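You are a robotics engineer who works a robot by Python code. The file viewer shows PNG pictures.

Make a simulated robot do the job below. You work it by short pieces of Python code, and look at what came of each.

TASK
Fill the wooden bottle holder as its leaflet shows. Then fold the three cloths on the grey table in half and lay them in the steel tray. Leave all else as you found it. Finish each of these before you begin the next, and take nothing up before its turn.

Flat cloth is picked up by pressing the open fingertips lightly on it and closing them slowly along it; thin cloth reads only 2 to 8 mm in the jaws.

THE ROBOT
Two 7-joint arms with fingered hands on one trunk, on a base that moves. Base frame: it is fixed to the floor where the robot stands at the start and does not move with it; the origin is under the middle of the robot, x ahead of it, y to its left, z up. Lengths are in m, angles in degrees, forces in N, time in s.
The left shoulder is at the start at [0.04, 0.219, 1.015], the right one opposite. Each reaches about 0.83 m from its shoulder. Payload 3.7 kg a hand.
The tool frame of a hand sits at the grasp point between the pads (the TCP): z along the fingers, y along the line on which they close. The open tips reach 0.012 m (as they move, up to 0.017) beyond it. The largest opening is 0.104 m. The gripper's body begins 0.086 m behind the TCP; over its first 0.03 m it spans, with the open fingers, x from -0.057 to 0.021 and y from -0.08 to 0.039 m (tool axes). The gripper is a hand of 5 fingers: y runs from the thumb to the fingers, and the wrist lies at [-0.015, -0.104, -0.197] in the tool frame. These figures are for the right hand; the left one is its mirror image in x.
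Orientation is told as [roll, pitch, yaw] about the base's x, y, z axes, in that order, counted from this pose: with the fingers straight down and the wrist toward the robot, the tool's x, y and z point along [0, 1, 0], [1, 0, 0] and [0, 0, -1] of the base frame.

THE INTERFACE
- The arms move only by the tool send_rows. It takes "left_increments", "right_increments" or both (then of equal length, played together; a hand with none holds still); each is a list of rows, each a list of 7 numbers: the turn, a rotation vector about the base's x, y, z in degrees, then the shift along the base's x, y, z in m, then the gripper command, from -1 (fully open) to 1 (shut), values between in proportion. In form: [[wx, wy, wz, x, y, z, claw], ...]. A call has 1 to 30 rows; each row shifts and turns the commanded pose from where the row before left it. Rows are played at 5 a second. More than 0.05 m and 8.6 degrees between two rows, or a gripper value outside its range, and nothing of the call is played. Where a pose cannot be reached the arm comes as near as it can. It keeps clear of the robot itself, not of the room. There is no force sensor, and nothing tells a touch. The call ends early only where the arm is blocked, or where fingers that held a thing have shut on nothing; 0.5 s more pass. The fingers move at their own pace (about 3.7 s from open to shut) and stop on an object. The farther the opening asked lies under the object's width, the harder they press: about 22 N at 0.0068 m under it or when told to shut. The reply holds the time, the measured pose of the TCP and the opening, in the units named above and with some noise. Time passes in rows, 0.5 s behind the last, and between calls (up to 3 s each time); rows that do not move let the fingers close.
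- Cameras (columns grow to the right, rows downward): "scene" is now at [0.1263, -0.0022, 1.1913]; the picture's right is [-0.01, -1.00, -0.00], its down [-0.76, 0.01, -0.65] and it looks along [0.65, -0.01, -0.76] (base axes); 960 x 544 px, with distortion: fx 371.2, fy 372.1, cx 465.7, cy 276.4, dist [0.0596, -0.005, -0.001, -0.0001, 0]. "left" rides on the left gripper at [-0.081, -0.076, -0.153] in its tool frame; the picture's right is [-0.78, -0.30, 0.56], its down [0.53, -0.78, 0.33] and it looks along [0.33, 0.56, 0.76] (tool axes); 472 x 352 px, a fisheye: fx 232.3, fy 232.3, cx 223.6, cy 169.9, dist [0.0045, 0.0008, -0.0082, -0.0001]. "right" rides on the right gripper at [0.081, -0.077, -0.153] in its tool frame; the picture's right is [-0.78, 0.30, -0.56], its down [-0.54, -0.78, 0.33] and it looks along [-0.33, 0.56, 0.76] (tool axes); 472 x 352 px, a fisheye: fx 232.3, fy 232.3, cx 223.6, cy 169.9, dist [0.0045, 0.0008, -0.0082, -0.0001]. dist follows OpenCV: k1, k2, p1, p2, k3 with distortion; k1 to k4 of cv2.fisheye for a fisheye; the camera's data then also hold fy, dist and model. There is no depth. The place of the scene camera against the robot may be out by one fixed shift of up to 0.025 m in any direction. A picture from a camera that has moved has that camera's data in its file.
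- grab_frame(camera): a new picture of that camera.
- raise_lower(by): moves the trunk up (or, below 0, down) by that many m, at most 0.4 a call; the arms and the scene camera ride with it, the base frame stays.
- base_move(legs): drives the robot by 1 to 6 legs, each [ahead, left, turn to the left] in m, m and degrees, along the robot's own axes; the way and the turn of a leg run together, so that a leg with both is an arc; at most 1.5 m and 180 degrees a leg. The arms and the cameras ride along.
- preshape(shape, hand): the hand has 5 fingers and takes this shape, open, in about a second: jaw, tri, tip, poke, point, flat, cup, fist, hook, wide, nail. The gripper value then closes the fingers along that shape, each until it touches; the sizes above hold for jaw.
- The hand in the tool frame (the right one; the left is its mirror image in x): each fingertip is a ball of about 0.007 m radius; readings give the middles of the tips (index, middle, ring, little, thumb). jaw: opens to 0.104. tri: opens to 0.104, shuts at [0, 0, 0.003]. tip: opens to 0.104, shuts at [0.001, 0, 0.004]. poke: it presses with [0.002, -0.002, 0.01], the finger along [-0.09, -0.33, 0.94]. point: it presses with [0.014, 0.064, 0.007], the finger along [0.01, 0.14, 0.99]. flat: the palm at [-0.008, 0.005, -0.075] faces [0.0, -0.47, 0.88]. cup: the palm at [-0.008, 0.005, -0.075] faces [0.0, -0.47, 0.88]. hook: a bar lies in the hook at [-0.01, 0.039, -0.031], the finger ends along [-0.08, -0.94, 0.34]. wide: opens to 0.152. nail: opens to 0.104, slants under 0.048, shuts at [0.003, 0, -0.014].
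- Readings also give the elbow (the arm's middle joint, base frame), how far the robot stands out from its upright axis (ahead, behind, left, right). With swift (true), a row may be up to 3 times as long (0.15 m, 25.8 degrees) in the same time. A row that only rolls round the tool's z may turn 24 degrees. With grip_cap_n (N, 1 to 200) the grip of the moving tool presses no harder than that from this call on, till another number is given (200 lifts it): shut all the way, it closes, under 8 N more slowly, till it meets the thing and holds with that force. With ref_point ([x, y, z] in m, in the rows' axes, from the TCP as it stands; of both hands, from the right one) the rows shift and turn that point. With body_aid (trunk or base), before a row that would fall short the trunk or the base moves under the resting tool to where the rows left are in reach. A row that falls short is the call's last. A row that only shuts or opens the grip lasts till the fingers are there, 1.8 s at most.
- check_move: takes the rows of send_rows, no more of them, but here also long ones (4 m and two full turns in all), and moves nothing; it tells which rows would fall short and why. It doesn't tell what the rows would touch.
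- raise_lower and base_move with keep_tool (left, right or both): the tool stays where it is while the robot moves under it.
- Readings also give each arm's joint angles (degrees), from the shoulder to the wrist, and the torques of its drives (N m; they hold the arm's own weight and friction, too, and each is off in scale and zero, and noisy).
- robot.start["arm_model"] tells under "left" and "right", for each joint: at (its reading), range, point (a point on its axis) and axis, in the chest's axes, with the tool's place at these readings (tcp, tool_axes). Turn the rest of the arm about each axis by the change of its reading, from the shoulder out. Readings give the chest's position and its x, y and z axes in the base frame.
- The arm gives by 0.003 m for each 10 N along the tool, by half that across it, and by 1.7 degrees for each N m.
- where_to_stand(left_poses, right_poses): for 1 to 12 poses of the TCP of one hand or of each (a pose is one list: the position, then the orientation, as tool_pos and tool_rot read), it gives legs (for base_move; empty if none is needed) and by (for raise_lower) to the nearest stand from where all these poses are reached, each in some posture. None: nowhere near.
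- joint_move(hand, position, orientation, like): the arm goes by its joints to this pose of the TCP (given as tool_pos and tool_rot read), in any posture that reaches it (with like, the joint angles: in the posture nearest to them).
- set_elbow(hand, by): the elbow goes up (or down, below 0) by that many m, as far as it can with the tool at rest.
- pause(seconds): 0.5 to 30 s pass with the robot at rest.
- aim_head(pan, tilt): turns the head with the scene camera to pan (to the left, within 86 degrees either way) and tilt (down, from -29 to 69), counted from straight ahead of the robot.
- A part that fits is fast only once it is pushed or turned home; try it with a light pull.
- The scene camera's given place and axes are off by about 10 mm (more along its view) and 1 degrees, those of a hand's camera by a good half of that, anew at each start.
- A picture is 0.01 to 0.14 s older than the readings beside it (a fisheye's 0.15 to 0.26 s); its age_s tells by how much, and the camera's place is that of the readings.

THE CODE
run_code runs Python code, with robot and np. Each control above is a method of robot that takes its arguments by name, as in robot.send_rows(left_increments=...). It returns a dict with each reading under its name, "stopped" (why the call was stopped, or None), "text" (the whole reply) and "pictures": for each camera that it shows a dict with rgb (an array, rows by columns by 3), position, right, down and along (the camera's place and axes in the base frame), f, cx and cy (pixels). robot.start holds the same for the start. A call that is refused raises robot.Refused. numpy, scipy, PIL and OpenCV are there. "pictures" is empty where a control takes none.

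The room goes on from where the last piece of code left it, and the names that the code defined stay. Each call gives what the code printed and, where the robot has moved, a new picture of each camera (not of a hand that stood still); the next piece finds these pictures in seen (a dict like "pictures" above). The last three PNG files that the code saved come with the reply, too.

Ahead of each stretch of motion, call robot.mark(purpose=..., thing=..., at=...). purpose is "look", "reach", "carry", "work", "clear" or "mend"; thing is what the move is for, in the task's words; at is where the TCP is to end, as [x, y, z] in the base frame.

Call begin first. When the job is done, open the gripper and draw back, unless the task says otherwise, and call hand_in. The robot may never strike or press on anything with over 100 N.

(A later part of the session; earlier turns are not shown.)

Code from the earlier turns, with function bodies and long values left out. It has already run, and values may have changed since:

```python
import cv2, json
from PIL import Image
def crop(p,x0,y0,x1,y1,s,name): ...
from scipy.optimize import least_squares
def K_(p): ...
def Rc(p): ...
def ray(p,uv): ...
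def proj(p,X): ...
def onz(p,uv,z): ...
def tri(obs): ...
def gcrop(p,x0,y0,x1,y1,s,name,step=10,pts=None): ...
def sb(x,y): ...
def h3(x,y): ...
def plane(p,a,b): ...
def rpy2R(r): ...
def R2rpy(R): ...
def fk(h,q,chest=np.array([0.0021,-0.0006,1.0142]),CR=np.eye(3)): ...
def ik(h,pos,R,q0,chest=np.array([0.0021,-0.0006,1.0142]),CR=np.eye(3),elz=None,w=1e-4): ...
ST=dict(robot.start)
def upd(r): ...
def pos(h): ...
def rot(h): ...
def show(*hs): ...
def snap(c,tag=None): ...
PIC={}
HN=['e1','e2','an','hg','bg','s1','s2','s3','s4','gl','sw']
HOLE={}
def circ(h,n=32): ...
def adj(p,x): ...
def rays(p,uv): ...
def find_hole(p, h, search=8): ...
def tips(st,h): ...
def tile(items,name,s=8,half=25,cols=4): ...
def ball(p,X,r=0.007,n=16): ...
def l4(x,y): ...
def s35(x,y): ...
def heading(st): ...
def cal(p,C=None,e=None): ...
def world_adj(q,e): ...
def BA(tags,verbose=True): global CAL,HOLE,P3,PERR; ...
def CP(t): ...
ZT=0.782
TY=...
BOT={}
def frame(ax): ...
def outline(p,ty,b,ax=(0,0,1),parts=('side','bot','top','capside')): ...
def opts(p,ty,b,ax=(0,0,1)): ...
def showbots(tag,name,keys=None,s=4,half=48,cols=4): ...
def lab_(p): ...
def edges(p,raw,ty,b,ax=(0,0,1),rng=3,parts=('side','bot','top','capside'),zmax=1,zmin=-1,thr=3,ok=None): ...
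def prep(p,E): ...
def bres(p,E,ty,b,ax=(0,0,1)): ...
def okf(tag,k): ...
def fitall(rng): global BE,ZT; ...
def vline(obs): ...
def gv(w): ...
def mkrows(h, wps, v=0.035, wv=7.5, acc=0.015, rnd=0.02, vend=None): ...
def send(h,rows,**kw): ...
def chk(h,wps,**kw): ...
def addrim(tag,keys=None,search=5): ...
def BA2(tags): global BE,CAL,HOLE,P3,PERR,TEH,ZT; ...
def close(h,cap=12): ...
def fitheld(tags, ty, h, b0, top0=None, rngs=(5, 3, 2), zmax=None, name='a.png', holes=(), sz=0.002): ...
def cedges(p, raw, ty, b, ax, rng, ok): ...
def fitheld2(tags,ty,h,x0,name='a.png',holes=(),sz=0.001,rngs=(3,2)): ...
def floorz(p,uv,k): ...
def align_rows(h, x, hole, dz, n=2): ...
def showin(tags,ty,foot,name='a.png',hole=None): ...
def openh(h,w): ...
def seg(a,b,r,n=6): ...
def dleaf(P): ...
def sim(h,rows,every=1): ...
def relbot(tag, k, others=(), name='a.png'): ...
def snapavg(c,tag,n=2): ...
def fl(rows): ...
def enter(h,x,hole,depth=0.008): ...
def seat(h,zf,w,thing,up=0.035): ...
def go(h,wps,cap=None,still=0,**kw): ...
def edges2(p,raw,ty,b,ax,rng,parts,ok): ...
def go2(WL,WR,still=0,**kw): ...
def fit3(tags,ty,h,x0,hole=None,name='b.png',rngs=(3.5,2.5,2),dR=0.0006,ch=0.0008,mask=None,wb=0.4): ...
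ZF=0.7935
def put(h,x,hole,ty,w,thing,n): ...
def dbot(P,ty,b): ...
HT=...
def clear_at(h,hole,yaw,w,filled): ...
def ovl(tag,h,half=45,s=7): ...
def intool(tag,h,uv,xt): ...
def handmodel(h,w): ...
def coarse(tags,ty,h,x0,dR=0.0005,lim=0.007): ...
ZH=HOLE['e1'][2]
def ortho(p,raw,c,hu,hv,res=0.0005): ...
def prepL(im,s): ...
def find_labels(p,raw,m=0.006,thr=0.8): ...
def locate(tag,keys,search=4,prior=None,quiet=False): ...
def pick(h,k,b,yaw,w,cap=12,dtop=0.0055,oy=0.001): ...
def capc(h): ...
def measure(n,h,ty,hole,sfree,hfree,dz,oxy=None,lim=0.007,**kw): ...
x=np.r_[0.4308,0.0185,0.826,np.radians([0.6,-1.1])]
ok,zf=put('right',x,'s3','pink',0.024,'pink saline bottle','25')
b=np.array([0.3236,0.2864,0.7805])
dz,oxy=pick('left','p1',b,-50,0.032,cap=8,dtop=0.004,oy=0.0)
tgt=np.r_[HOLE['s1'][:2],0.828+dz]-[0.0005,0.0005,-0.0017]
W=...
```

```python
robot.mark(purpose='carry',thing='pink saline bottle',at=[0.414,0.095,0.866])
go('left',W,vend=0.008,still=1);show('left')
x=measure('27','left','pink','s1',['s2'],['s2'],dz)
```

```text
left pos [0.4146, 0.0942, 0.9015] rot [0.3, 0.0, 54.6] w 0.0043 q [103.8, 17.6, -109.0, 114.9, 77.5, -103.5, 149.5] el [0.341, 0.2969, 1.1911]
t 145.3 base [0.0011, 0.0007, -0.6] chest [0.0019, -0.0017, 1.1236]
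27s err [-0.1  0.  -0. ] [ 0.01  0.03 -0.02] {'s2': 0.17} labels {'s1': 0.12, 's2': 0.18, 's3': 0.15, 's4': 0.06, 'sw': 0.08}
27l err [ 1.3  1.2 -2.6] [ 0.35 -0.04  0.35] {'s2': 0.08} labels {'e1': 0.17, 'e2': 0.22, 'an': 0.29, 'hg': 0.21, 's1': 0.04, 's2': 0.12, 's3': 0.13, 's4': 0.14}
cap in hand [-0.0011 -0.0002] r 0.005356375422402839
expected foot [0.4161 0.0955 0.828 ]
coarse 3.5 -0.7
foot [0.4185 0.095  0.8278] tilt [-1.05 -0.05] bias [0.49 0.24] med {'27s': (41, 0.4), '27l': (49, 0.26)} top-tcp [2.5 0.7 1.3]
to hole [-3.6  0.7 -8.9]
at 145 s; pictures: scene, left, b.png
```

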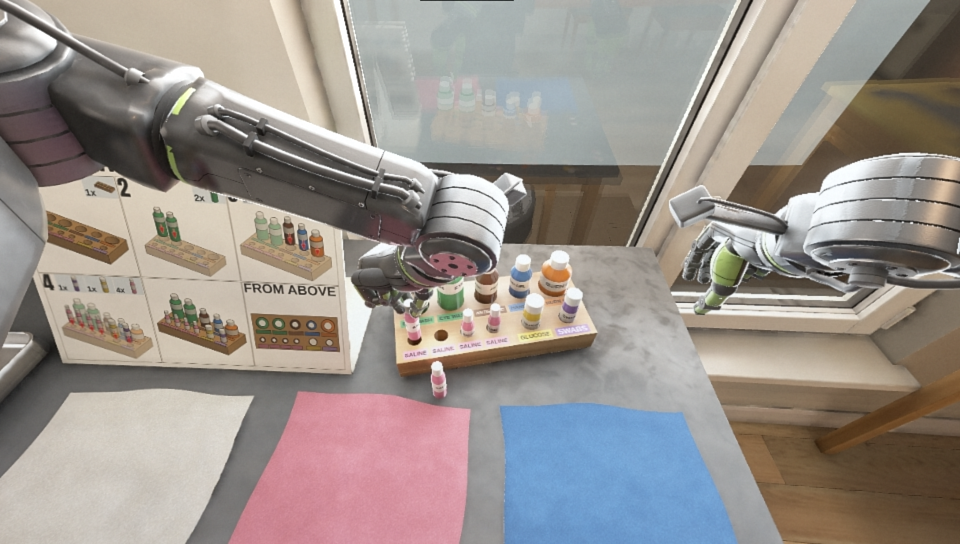

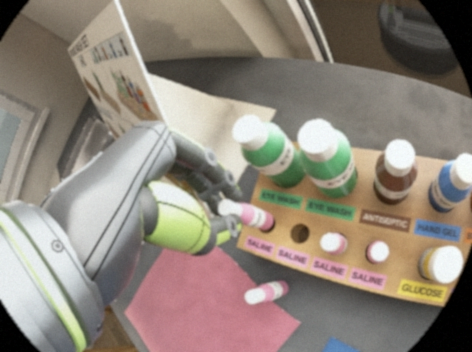

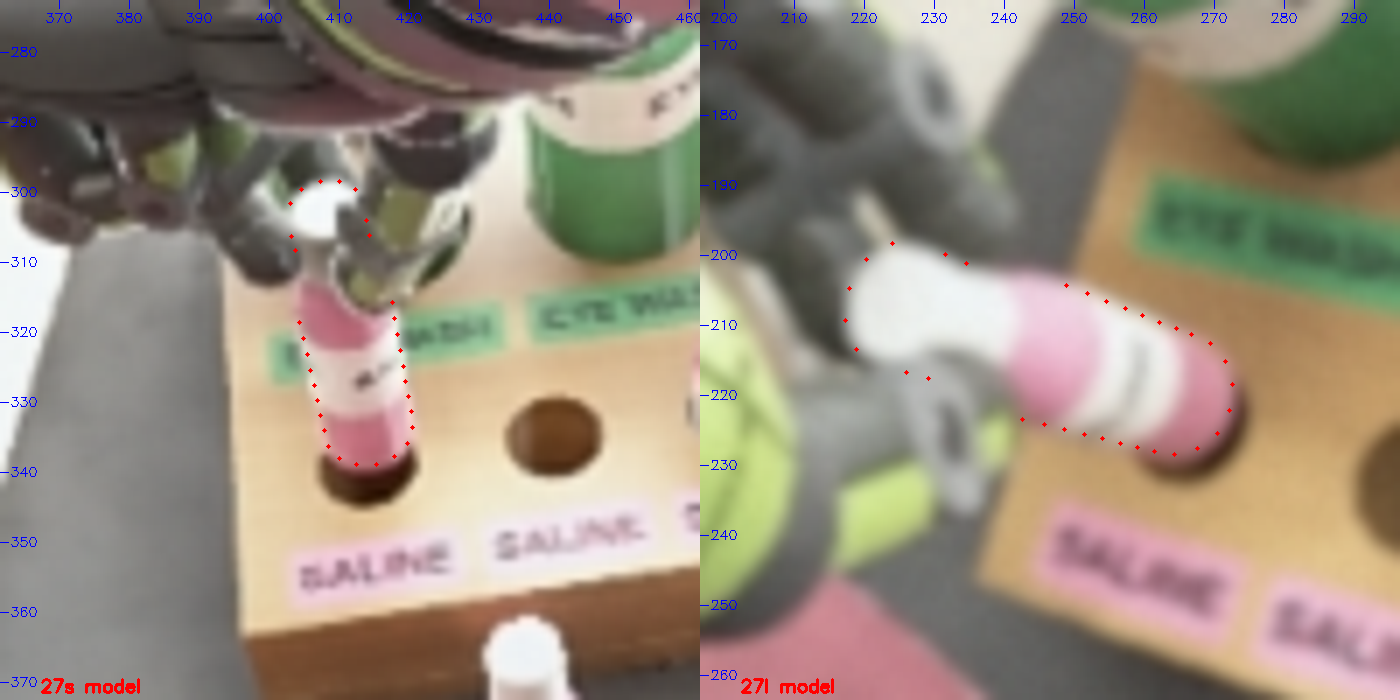

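```python
x=np.r_[0.4182,0.0950,0.8263,np.radians([-1.0,0.0])]
ok,zf=put('left',x,'s1','pink',0.024,'pink saline bottle','27')
if ok:
    robot.mark(purpose='reach',thing='pink saline bottle',at=[0.352,0.053,0.853])
    W=[(pos('left')+[0,0,0.035],),([0.362,0.06,0.9],[0,0,44],0.032),([0.3515,0.0532,0.88],[0,0,42],0.034)]
    go('left',W,vend=0.008,still=1);show('left')
    snapavg('scene','28s');snapavg('left','28l');b=relbot('28l','p2')
```

```text
left pos [0.4127, 0.0962, 0.886] rot [1.1, 0.5, 54.9] w 0.0046 q [104.8, 16.6, -112.9, 114.4, 78.4, -99.8, 150.5] el [0.3411, 0.292, 1.1959]
t 147.5 base [0.0011, 0.0007, -0.6] chest [0.002, -0.0016, 1.1232]
sank 0.015499999999999958 asked 0.015360502928785878 [15.56, 0.53, 5.46, -0.07, -0.29, -0.57, -0.02]
lag -0.00013949707121407862 shift in hand px [0 0] 0.97358257
sank 0.01770000000000005 asked 0.01743949707121417 [14.7, 0.52, 5.22, -0.17, -0.23, -0.44, -0.06]
after release 0.000200000000000089 0.0235
left pos [0.3509, 0.0523, 0.8792] rot [0.0, 0.0, 42.0] w 0.0316 q [103.8, 9.0, -111.4, 124.8, 75.6, -100.6, 156.9] el [0.3491, 0.2501, 1.193]
t 151.4 base [0.0011, 0.0007, -0.6] chest [0.0018, -0.0017, 1.1249]
p2 [0.3499 0.0483 0.7996] vs map [-3.1 -5.9 19.2] med 0.23
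at 151 s; pictures: scene, left, a.png
```

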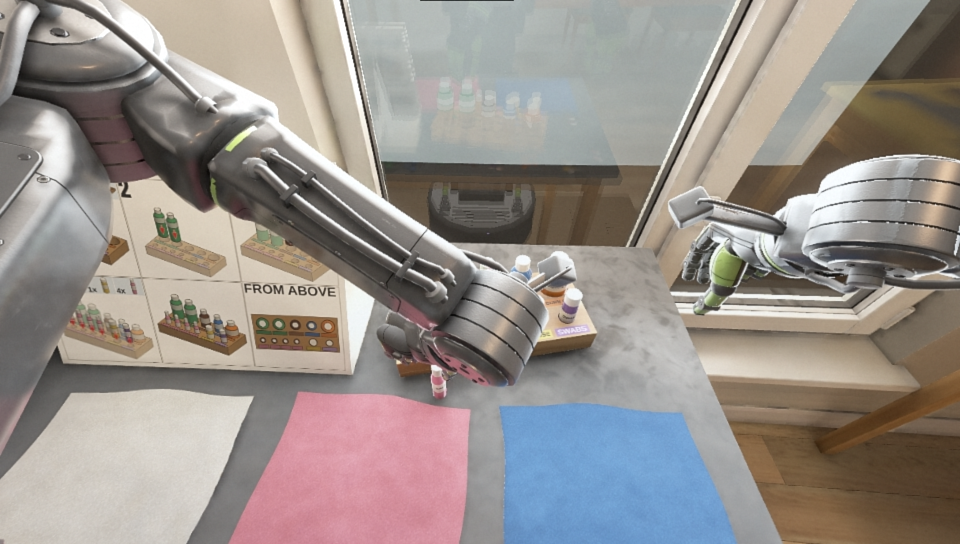

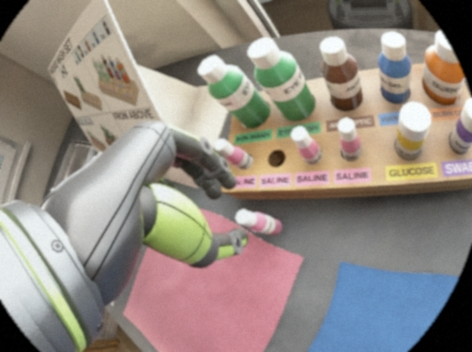

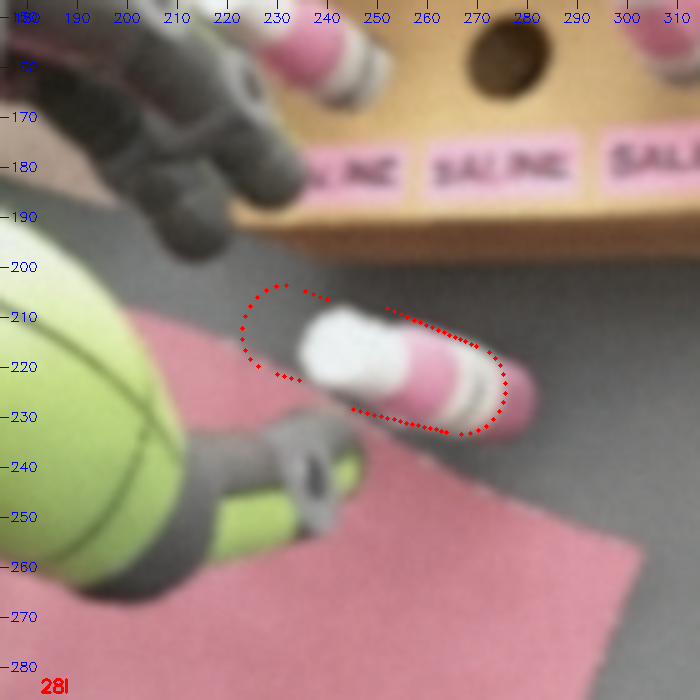

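```python
p=locate('28l',['s2']);e=PERR['28l'];de=e[:3]+np.cross(e[3:],BOT['p2'][1]+[0,0,.07]-PIC['28l']['position']);print(de)
T=TY['pink'];b=BOT['p2'][1].copy()
for rg in(2.5,2):
    E=prep(p,edges(p,PIC['28l'],T,b,rng=rg));b[:2]=least_squares(lambda x:bres(p,E,T,np.r_[x,ZT])/0.0005,b[:2],x_scale=1e-3,loss='cauchy').x
print(b,BOT['p2'][1],b-de)
tile([(p,proj(p,b+[0,0,.04]),opts(p,T,b),'28l')],'a.png',7,50,1)
```

```text
28l err [2.3 1.3 0.6] [ 0.66 -0.41  0.39] {'s2': 0.14} labels {'e1': 0.26, 's2': 0.18, 's3': 0.07, 's4': 0.05}
[0.0028 0.0034 0.0019]
[0.3532 0.0539 0.7804] [0.353  0.0542 0.7804] [0.3503 0.0505 0.7785]
at 151 s; pictures: a.png
```

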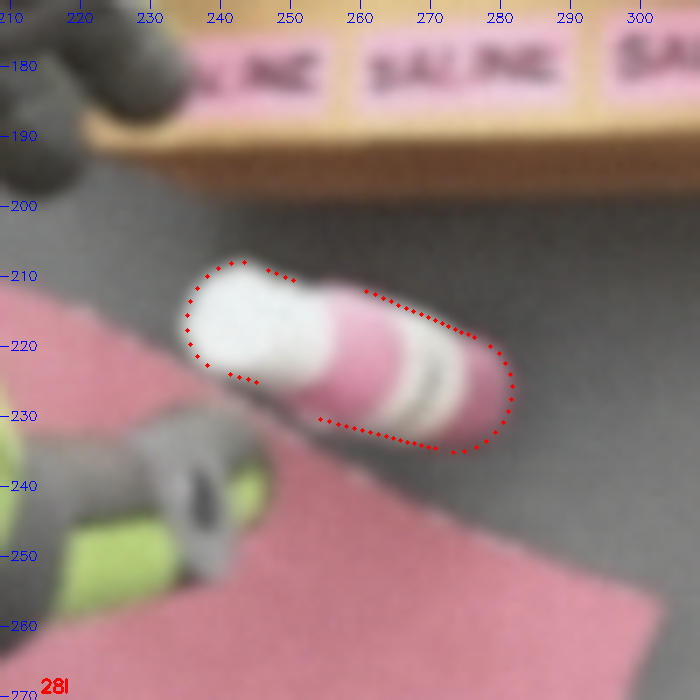

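```python
b=np.array([0.3504,0.0510,0.7785])
dz,oxy=pick('left','p2',b,42,0.031,cap=8,dtop=0.004,oy=0.0)
robot.mark(purpose='carry',thing='pink saline bottle',at=[0.421,0.055,0.866])
tgt=np.r_[HOLE['s2'][:2],0.828+dz]-[0.002,0.001,-0.0015]
W=[(pos('left')+[0,0,0.058],),(tgt+[-0.014,0,0.01],[0,0,42]),(tgt,)]
go('left',W,vend=0.008,still=1);show('left')
x=measure('29','left','pink','s2',['s1'][:0],[],dz)
```

```text
grip 0.0049 [[-0.0099  0.011   0.0032]
 [ 0.0095  0.0087  0.0035]
 [-0.0002 -0.0113  0.003 ]]
left pos [0.3504, 0.0517, 0.8514] rot [0.0, 0.1, 42.0] w 0.0049 q [101.3, 7.5, -114.9, 123.7, 72.5, -98.7, 158.7] el [0.352, 0.2431, 1.178]
t 154.1 base [0.0011, 0.0007, -0.6] chest [0.0016, -0.0017, 1.1229]
left pos [0.422, 0.0563, 0.9011] rot [0.1, 0.0, 42.0] w 0.0035 q [106.7, 12.8, -111.3, 113.7, 74.8, -96.6, 141.6] el [0.342, 0.271, 1.207]
t 155.9 base [0.0011, 0.0007, -0.6] chest [0.0019, -0.0016, 1.1237]
29s err [-0.1 -0.  -0. ] [ 0.    0.03 -0.01] {} labels {'s1': 0.2, 's2': 0.24, 's3': 0.04, 's4': 0.01, 'sw': 0.03}
29l err [-0.5  1.7 -0.5] [0.21 0.01 0.33] {} labels {'e2': 0.18, 'an': 0.44, 'hg': 0.08, 's2': 0.12, 's3': 0.12, 's4': 0.06}
cap in hand [-0.0007  0.0013] r 0.005605711398478551
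expected foot [0.4223 0.0589 0.8293]
coarse 0.7 -3.5
foot [0.4224 0.0559 0.8297] tilt [0.74 2.47] bias [0.35 0.42] med {'29s': (41, 0.4), '29l': (49, 0.19)} top-tcp [1.3 2.8 3.6]
to hole [  1.2   1.1 -10.7]
at 156 s; pictures: scene, left, b.png
```

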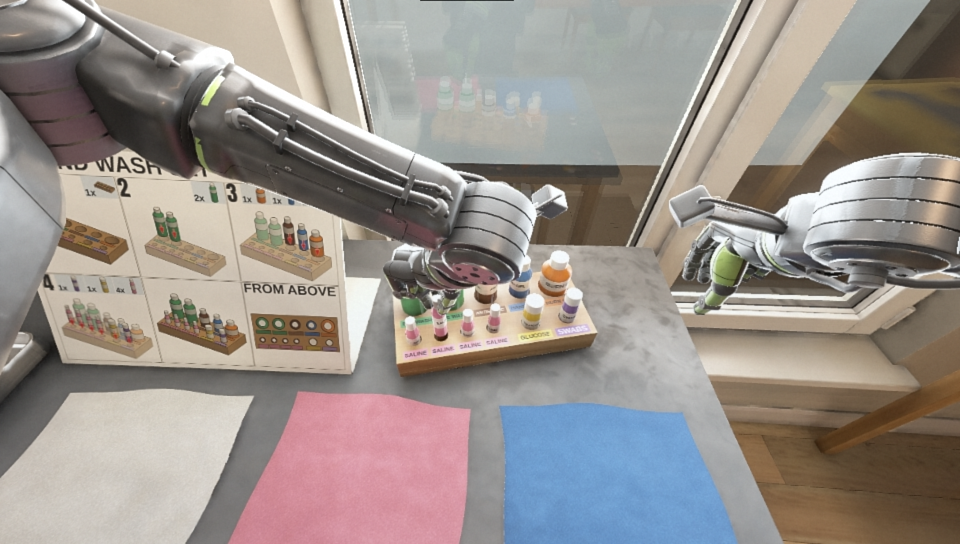

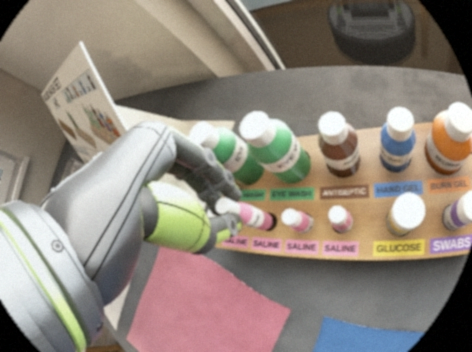

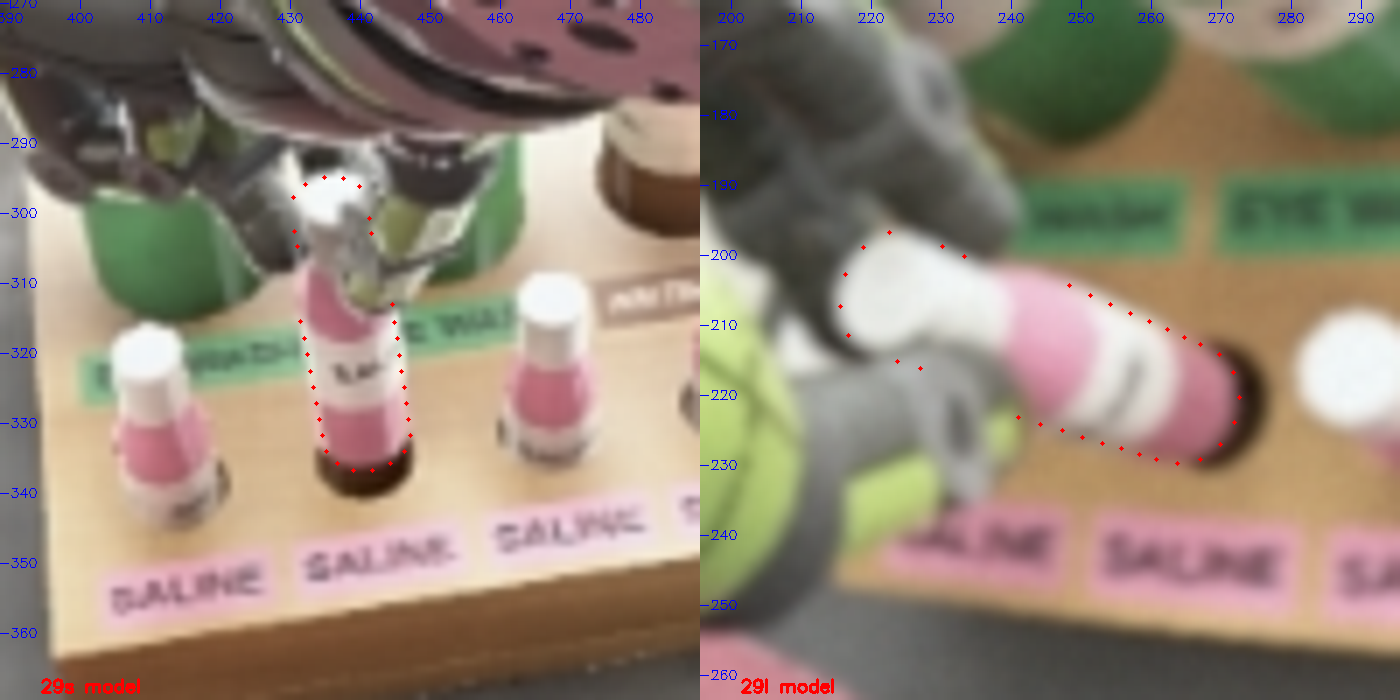

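```python
x=np.r_[0.4227,0.0560,0.8297,np.radians([0.7,2.2])]
ok,zf=put('left',x,'s2','pink',0.022,'pink saline bottle','29')
if ok:
    robot.mark(purpose='clear',thing='pink saline bottle',at=[0.37,0.2,0.95])
    W=[(pos('left')+[-0.003,0,0.055],),([0.39,0.11,0.95],[0,0,5]),([0.37,0.2,0.95],[0,0,-30],0.05)]
    sim('left',mkrows('left',W),3);go('left',W,still=1);show('left')
    p=snapavg('scene','30s',3);crop(p,380,240,620,390,5,'a.png')
```

```text
left pos [0.422, 0.054, 0.8817] rot [1.1, -1.9, 42.0] w 0.0046 q [104.5, 10.2, -113.4, 112.4, 72.6, -97.3, 143.3] el [0.3468, 0.257, 1.1951]
t 157.8 base [0.0011, 0.0007, -0.6] chest [0.0018, -0.0016, 1.1237]
sank 0.019399999999999973 asked 0.018760502928785838 [16.26, 1.06, 5.7, -0.75, -0.12, -0.44, 0.03]
lag -0.0006394970712141346 shift in hand px [ 0 -1] 0.9329271
sank 0.017100000000000004 asked 0.01743949707121417 [15.1, 0.01, 5.34, -0.24, -0.4, -0.47, 0.02]
after release 0.00019999999999997797 0.0219
0 [0.421 0.054 0.879] q [ 104.   10. -114.  112.   72.  -97.  143.] el [0.35 0.26 1.19] err 0.000 hand 0.081 arm 0.166 maxx 0.471
3 [0.409 0.072 0.93 ] q [ 111.   19. -110.  122.   72.  -95.  132.] el [0.33 0.3  1.23] err 0.000 hand 0.075 arm 0.200 maxx 0.464
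6 [0.393 0.105 0.947] q [ 115.   35. -111.  135.   64.  -83.  111.] el [0.29 0.38 1.23] err 0.000 hand 0.066 arm 0.221 maxx 0.451
9 [0.379 0.157 0.95 ] q [ 118.   57. -116.  141.   62.  -66.   78.] el [0.21 0.47 1.21] err 0.000 hand 0.045 arm 0.218 maxx 0.438
12 [0.37 0.2  0.95] q [ 121.   73. -118.  139.   73.  -55.   42.] el [0.14 0.52 1.17] err 0.000 hand 0.049 arm 0.213 maxx 0.430
left pos [0.3703, 0.2005, 0.9497] rot [-0.1, -0.1, -29.9] w 0.0481 q [122.0, 73.1, -119.1, 139.0, 73.3, -54.6, 42.1] el [0.1371, 0.518, 1.1741]
t 163.4 base [0.0011, 0.0007, -0.6] chest [0.001, 0.0001, 1.1235]
at 163 s; pictures: scene, left, a.png
```

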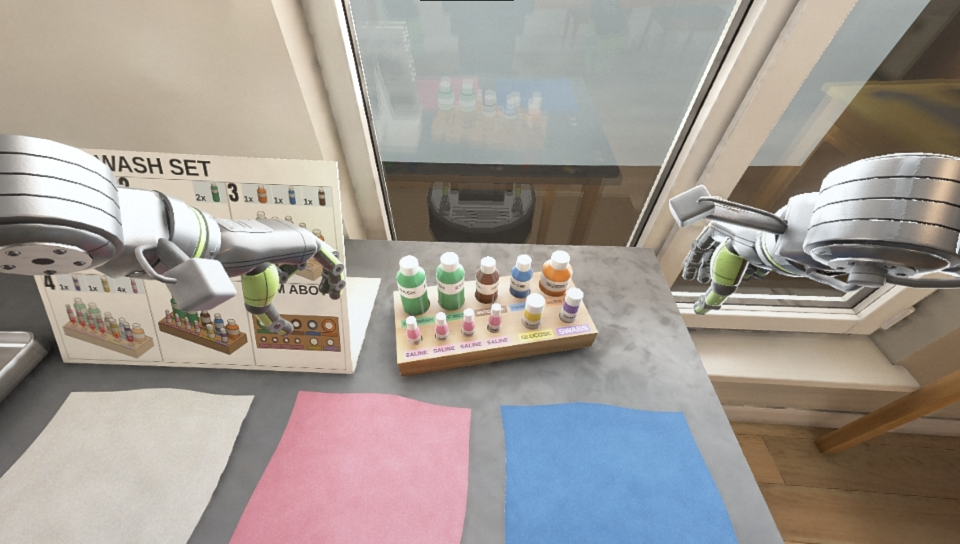

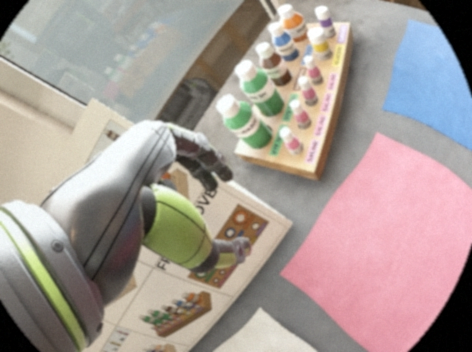

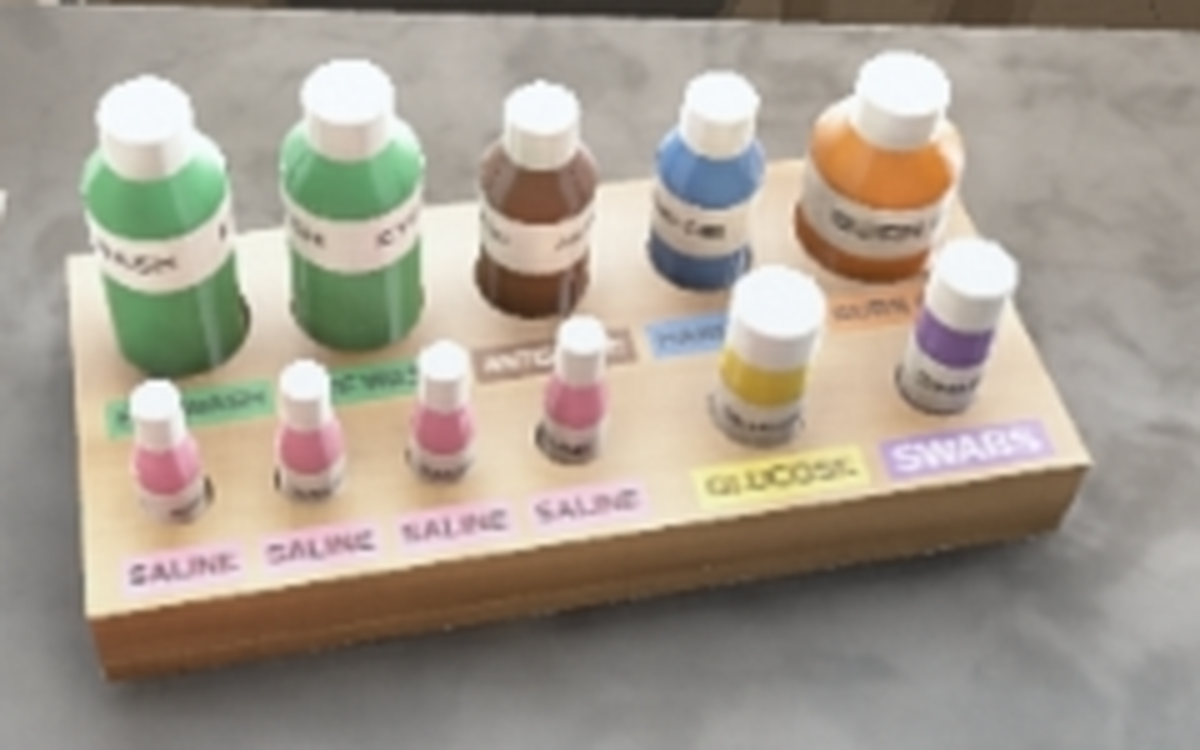

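```python
p=locate('30s',[]);gcrop(p,380,240,620,360,5,'a.png',0,np.vstack([proj(p,np.array([o[1] for o in outline(p,TY[HT[k]],np.r_[HOLE[k][:2],ZF],parts=('top',))])) for k in HN]))
robot.mark(purpose='look',thing='cloths and steel tray',at=[float(v) for v in pos('left')])
upd(robot.aim_head(pan=62,tilt=62));snapavg('scene','31s');
```

```text
30s err [-0.1  0.  -0. ] [ 0.01  0.03 -0.02] {} labels {'s1': 0.11, 's2': 0.08, 's3': 0.05, 's4': 0.05, 'sw': 0.05}
at 165 s; pictures: scene, a.png
```

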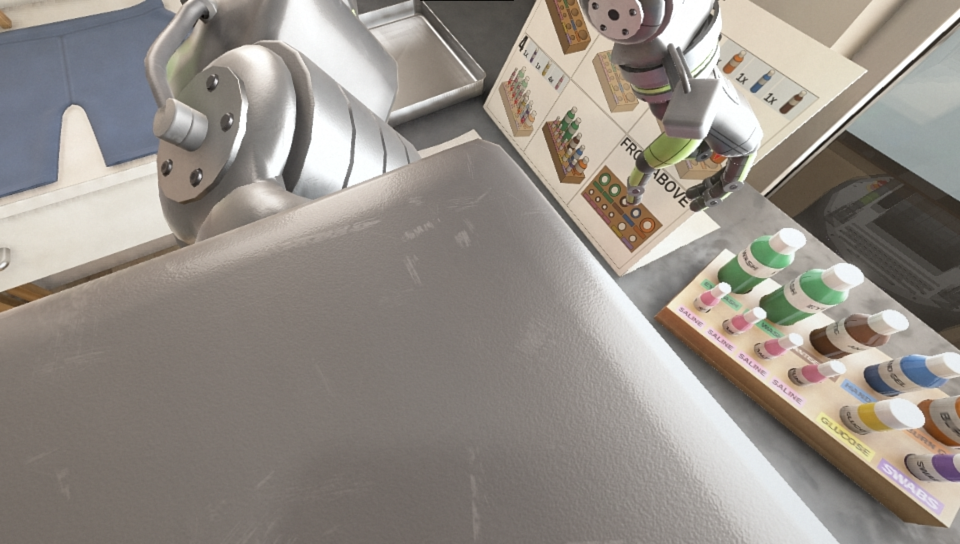

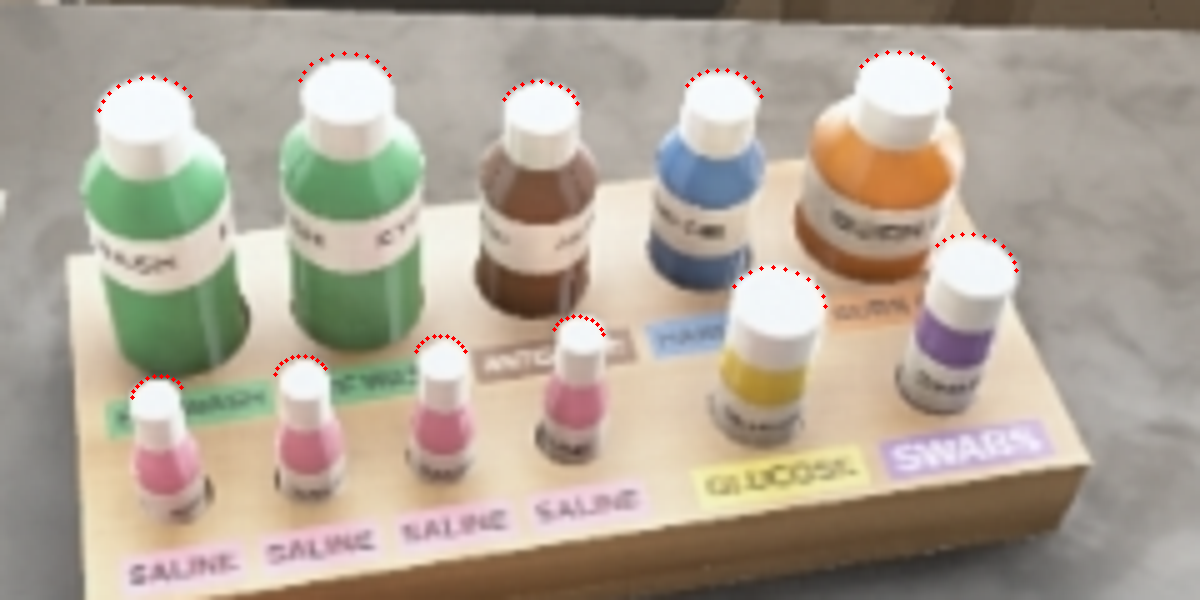

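```python
p=CP('31s');print(p['position'])
for n,uv,z in [('tray rim near-far corner',(486,76),.81),('tray rim',(392,113),.81),('tray foot',(484,92),.78),('tray rim far',(415,2),.81),('white edge',(0,204),.78),('white edge',(155,172),.78),('white edge .70',(0,204),.70),('cloth',(472,129),.78),('leaflet',(483,107),.78)]: print(n,onz(p,uv,z))
crop(PIC['30s'],370,20,680,250,4,'a.png');print(ST['stands out'])
crop(PIC['1s'],0,0,330,300,3.5,'b.png')
```

```text
[0.0529 0.0643 1.2676]
tray rim near-far corner [0.412  0.6462 0.81  ]
tray rim [0.2119 0.6377 0.81  ]
tray foot [0.4077 0.6438 0.78  ]
tray rim far [0.3983 0.9373 0.81  ]
white edge [-0.394   0.7497  0.78  ]
white edge [-0.1867  0.7193  0.78  ]
white edge .70 [-0.4674  0.8621  0.7   ]
cloth [0.3366 0.5646 0.78  ]
leaflet [0.3844 0.6069 0.78  ]
[0.49, 0.37, 0.59, 0.57]
at 165 s; pictures: a.png, b.png
```

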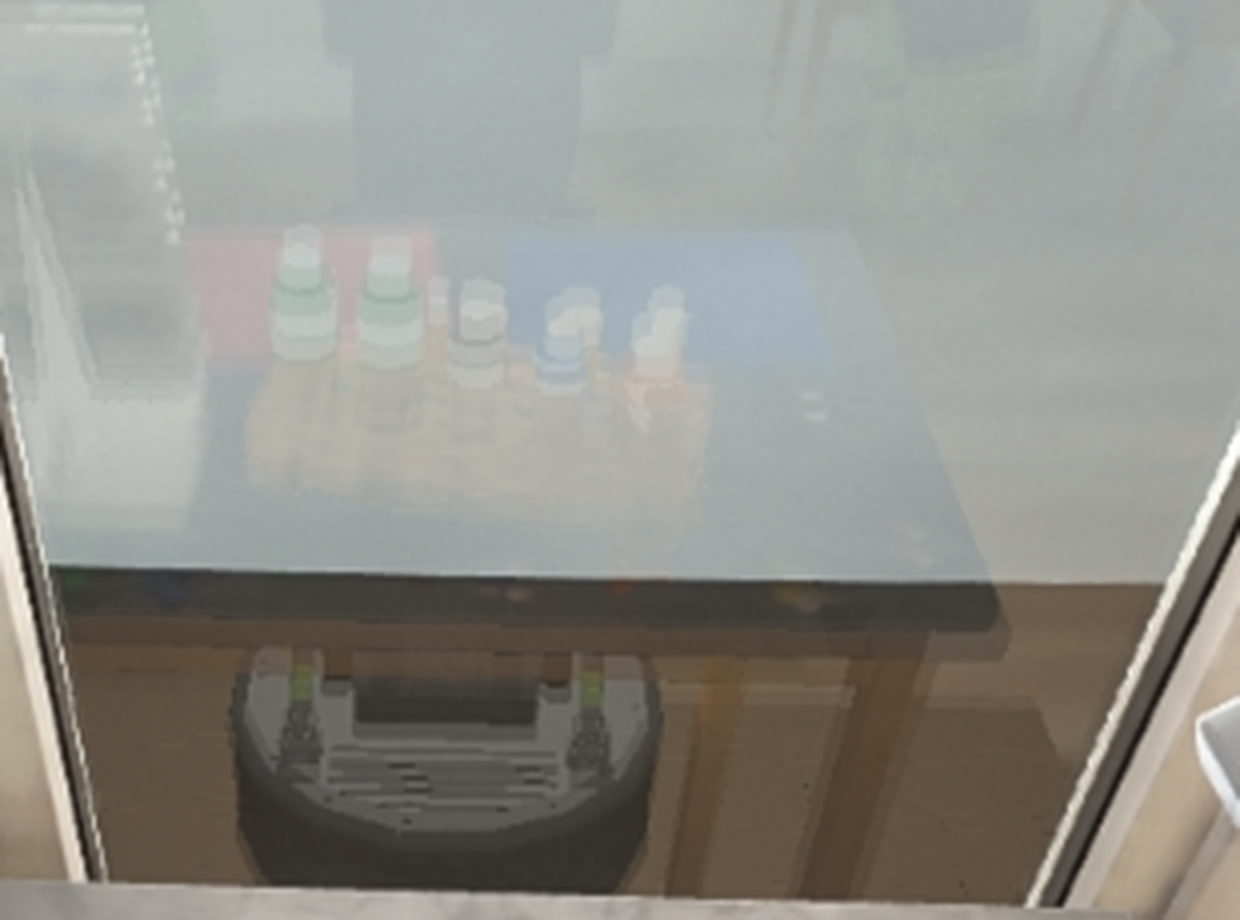

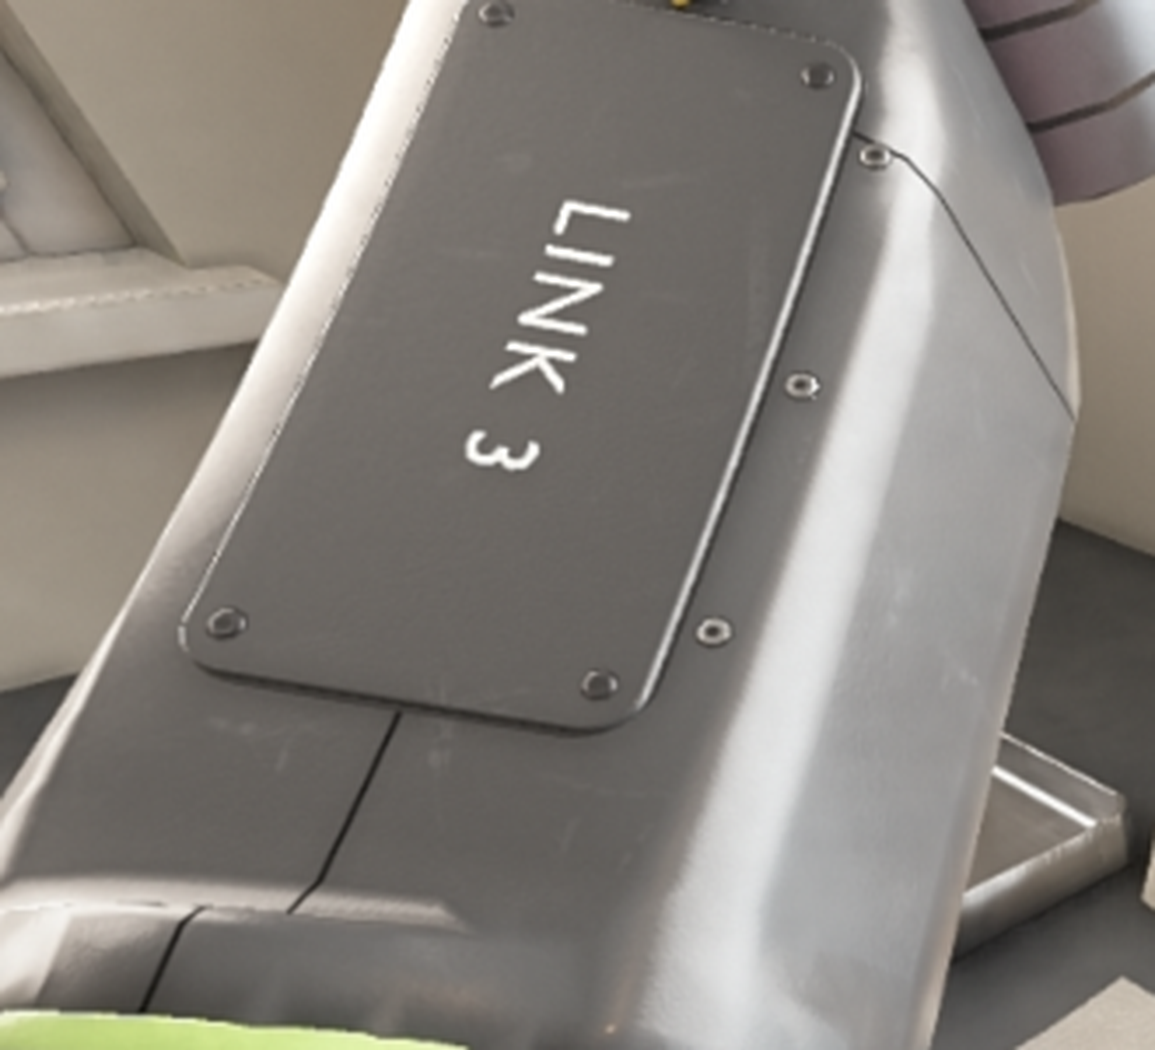

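```python
robot.mark(purpose='reach',thing='cloths',at=[0.09,0.2,0.95])
r=upd(robot.base_move(legs=[[-0.28,0,0]]));show()
upd(robot.aim_head(pan=22,tilt=46));snapavg('scene','32s',3);snapavg('left','32l');snapavg('right','32r');
```

```text
left pos [0.0932, 0.1998, 0.9486] rot [-0.2, 0.1, -29.9] w 0.0481 q [121.9, 72.9, -119.1, 139.1, 73.0, -54.6, 42.4] el [-0.141, 0.517, 1.174]
right pos [0.1535, -0.27, 0.9278] rot [-0.1, -0.1, -15.1] w 0.0381 q [116.8, 66.2, -120.0, 131.7, -123.6, 73.8, -93.4] el [-0.1061, -0.5019, 1.1799]
t 167.2 base [-0.2743, 0.0062, 0.1] chest [-0.276, -0.0001, 1.1236]
at 169 s; pictures: scene, right, left
```

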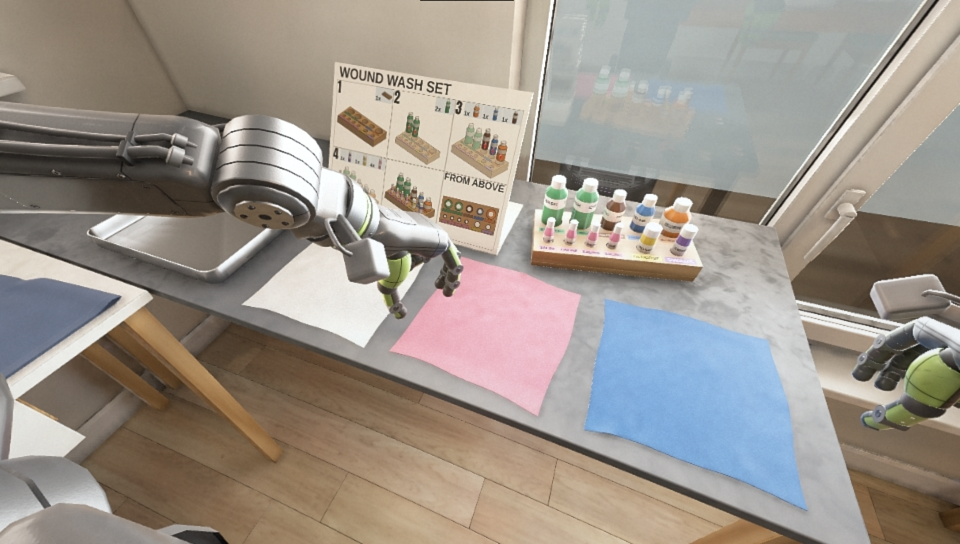

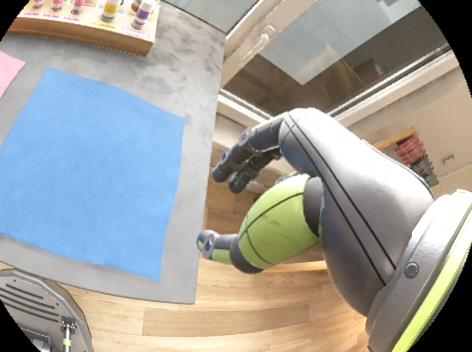

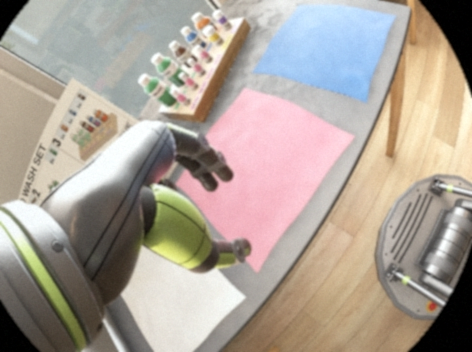

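```python
def plan(tag,x0,x1,y0,y1,z=None,res=0.001,p=None,grid=0.05):
    z=ZT if z is None else z;p=p or CP(tag)
    xs=np.arange(x1,x0,-res);ys=np.arange(y1,y0,-res);Y,X=np.meshgrid(ys,xs);P=np.stack([X,Y,np.full(X.shape,z)],-1).reshape(-1,3)
    c=(P-p['position'])@Rc(p)
    if p['model']=='fisheye':U=proj(p,P)
    else:
        a=c[:,0]/c[:,2];b=c[:,1]/c[:,2];r2=a*a+b*b;k=p['dist'];g=1+k[0]*r2+k[1]*r2*r2
        U=np.stack([p['f']*(a*g+2*k[2]*a*b+k[3]*(r2+2*a*a))+p['cx'],p['fy']*(b*g+k[2]*(r2+2*b*b)+2*k[3]*a*b)+p['cy']],1);U[(r2>4)|(c[:,2]<0)]=-10
    U=U.reshape(*X.shape,2).astype(np.float32);im=cv2.remap(PIC[tag]['rgb'],U[...,0],U[...,1],cv2.INTER_CUBIC)
    if grid:
        for x in np.arange(np.ceil(x0/grid)*grid,x1,grid):
            r=int(round((x1-x)/res));cv2.putText(im,'%.2f'%x,(2,r+4),0,0.42,(255,0,0),1)
            for y in np.arange(np.ceil(y0/grid)*grid,y1,grid): cv2.drawMarker(im,(int(round((y1-y)/res)),r),(0,0,0),0,5,1)
        for y in np.arange(np.ceil(y0/grid)*grid,y1,grid): cv2.putText(im,'%.2f'%y,(int(round((y1-y)/res))-16,12),0,0.42,(255,0,0),1)
    return im
p=CP('32s')
for k,uv in dict(cNL=(531,249),cNR=(702,267)).items(): print(k,onz(p,uv,ZH),P3[k])
print('leaflet foot',onz(p,(498,254),ZT))
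Image.fromarray(plan('32s',-0.05,0.7,-0.4,1.15)).save('a.png')
for n,uv,z in [('tray',(87,233),.81),('tray',(216,272),.81),('tray',(120,214),.81),('side table corner',(150,292),.78),('side table corner',(150,292),.74),('side leg foot',(277,461),0),('side leg foot2',(160,408),0),('side edge',(14,390),.76)]: print(n,onz(p,uv,z))
print(tri([(p,(0,0)),(p,(1,1))])[0] if 0 else '')
```

```text
cNL [0.3746 0.1192 0.8189] [0.3742 0.1153 0.8189]
cNR [ 0.4353 -0.1746  0.8189] [ 0.4394 -0.1753  0.8189]
leaflet foot [0.3796 0.1846 0.7804]
tray [0.1105 0.941  0.81  ]
tray [0.1161 0.6342 0.81  ]
tray [0.1763 0.9443 0.81  ]
side table corner [0.0539 0.7362 0.78  ]
side table corner [0.0712 0.7908 0.74  ]
side leg foot [0.0104 0.7676 0.    ]
side leg foot2 [0.0116 1.2706 0.    ]
side edge [-0.1436  0.7623  0.76  ]
at 169 s; pictures: a.png
```

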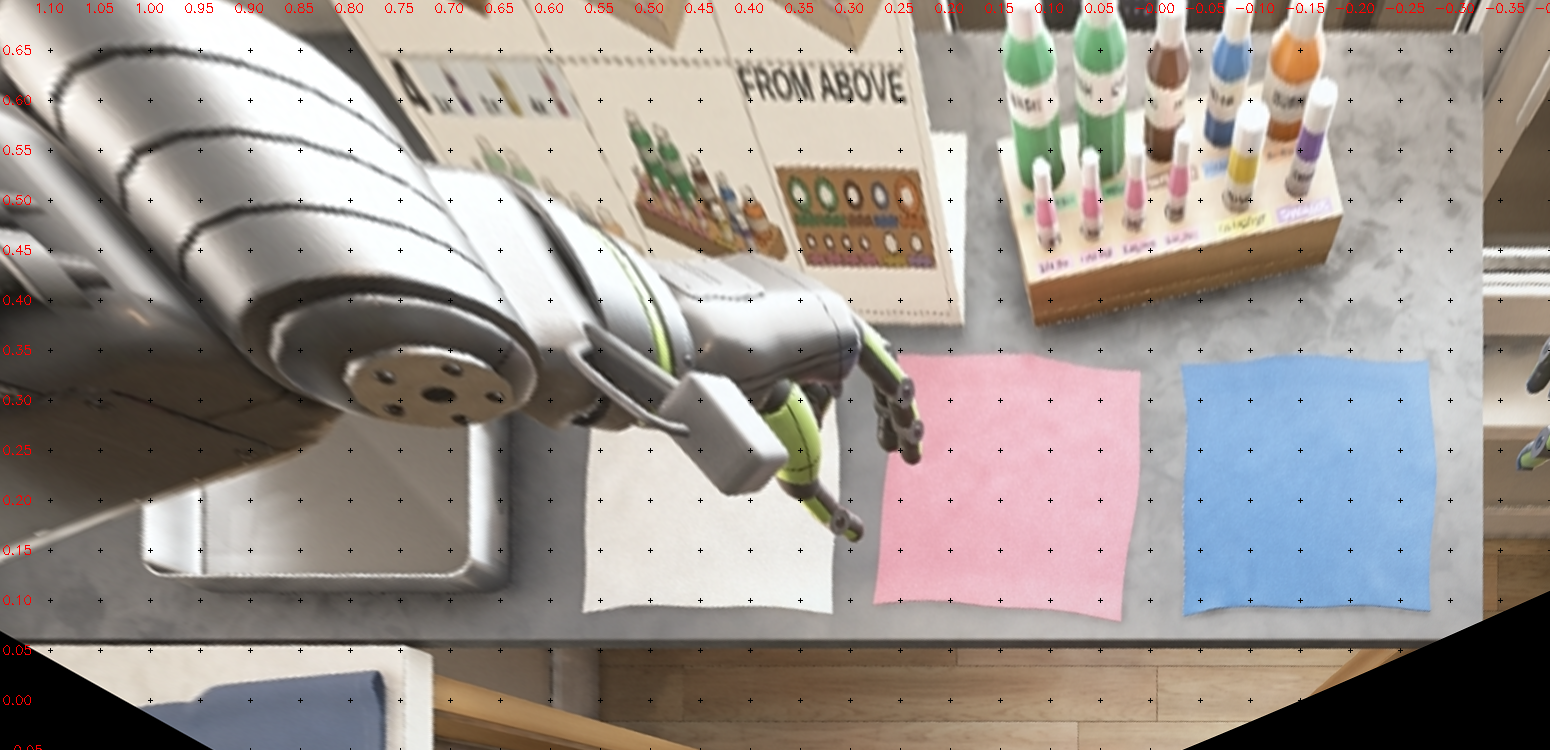

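```python
Image.fromarray(np.hstack([plan('32s',0.04,0.4,-0.34,0.04,res=0.0005),plan('32r',0.04,0.4,-0.34,0.04,res=0.0005,p=cal(PIC['32r'],None,np.r_[TEH['right'],0,0,0]))])).save('a.png')
l=cal(PIC['32l'])
for z in (0.15,0.22):print('base rim',z,[onz(l,uv,z)[:2].round(2) for uv in[(377,245),(385,205),(415,178),(388,295),(418,320)]])
s1_,s31,s32=CP('1s'),CP('31s'),CP('32s')
print('tray far right rim',tri([(s1_,(321,231)),(s31,(485,76))]))
gcrop(PIC['32s'],70,190,300,310,6,'b.png',10)
def both(WL,WR,**kw):
    L=mkrows('left',WL,**kw);R=mkrows('right',WR,**kw);n=max(len(L),len(R))
    L+=[[0,0,0,0,0,0,L[-1][6]]]*(n-len(L));R+=[[0,0,0,0,0,0,R[-1][6]]]*(n-len(R));return L,R
for yw in (5,9,12):
    L,R=both([([0.211,-0.053,0.84],[0,0,-yw],0.05),([0.211,-0.053,0.793],)],[([0.213,-0.262,0.84],[0,0,yw],0.05),([0.213,-0.262,0.793],)])
    print(yw,robot.check_move(left_increments=L,right_increments=R)['text'][:330])
```

```text
base rim 0.15 [array([-0.04,  0.12]), array([ 0.01, -0.03]), array([-0.06, -0.19]), array([-0.2 ,  0.25]), array([-0.38,  0.27])]
base rim 0.22 [array([-0.04,  0.12]), array([ 0.  , -0.02]), array([-0.06, -0.16]), array([-0.18,  0.24]), array([-0.35,  0.26])]
tray far right rim (array([0.4157, 0.6568, 0.802 ]), [0.0006, 0.0006])
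5 every row is in reach
left fingertips at the last pose, as now bent (base frame): [[0.242, -0.065, 0.789], [0.244, -0.047, 0.789], [0.206, -0.028, 0.848], [0.206, -0.017, 0.855], [0.178, -0.051, 0.79]]
right fingertips at the last pose, as now bent (base frame): [[0.239, -0.251, 0.789], [0.241, -0.268, 0.789], [0.208, -0.287, 0.
9 every row is in reach
left fingertips at the last pose, as now bent (base frame): [[0.241, -0.068, 0.789], [0.244, -0.05, 0.789], [0.208, -0.028, 0.848], [0.209, -0.017, 0.855], [0.179, -0.048, 0.79]]
right fingertips at the last pose, as now bent (base frame): [[0.238, -0.249, 0.789], [0.241, -0.266, 0.789], [0.21, -0.288, 0.84
12 every row is in reach
left fingertips at the last pose, as now bent (base frame): [[0.241, -0.069, 0.789], [0.244, -0.051, 0.789], [0.21, -0.028, 0.848], [0.211, -0.017, 0.855], [0.179, -0.047, 0.79]]
right fingertips at the last pose, as now bent (base frame): [[0.238, -0.248, 0.789], [0.241, -0.265, 0.789], [0.211, -0.288, 0.8
at 169 s; pictures: scene, a.png, b.png
```

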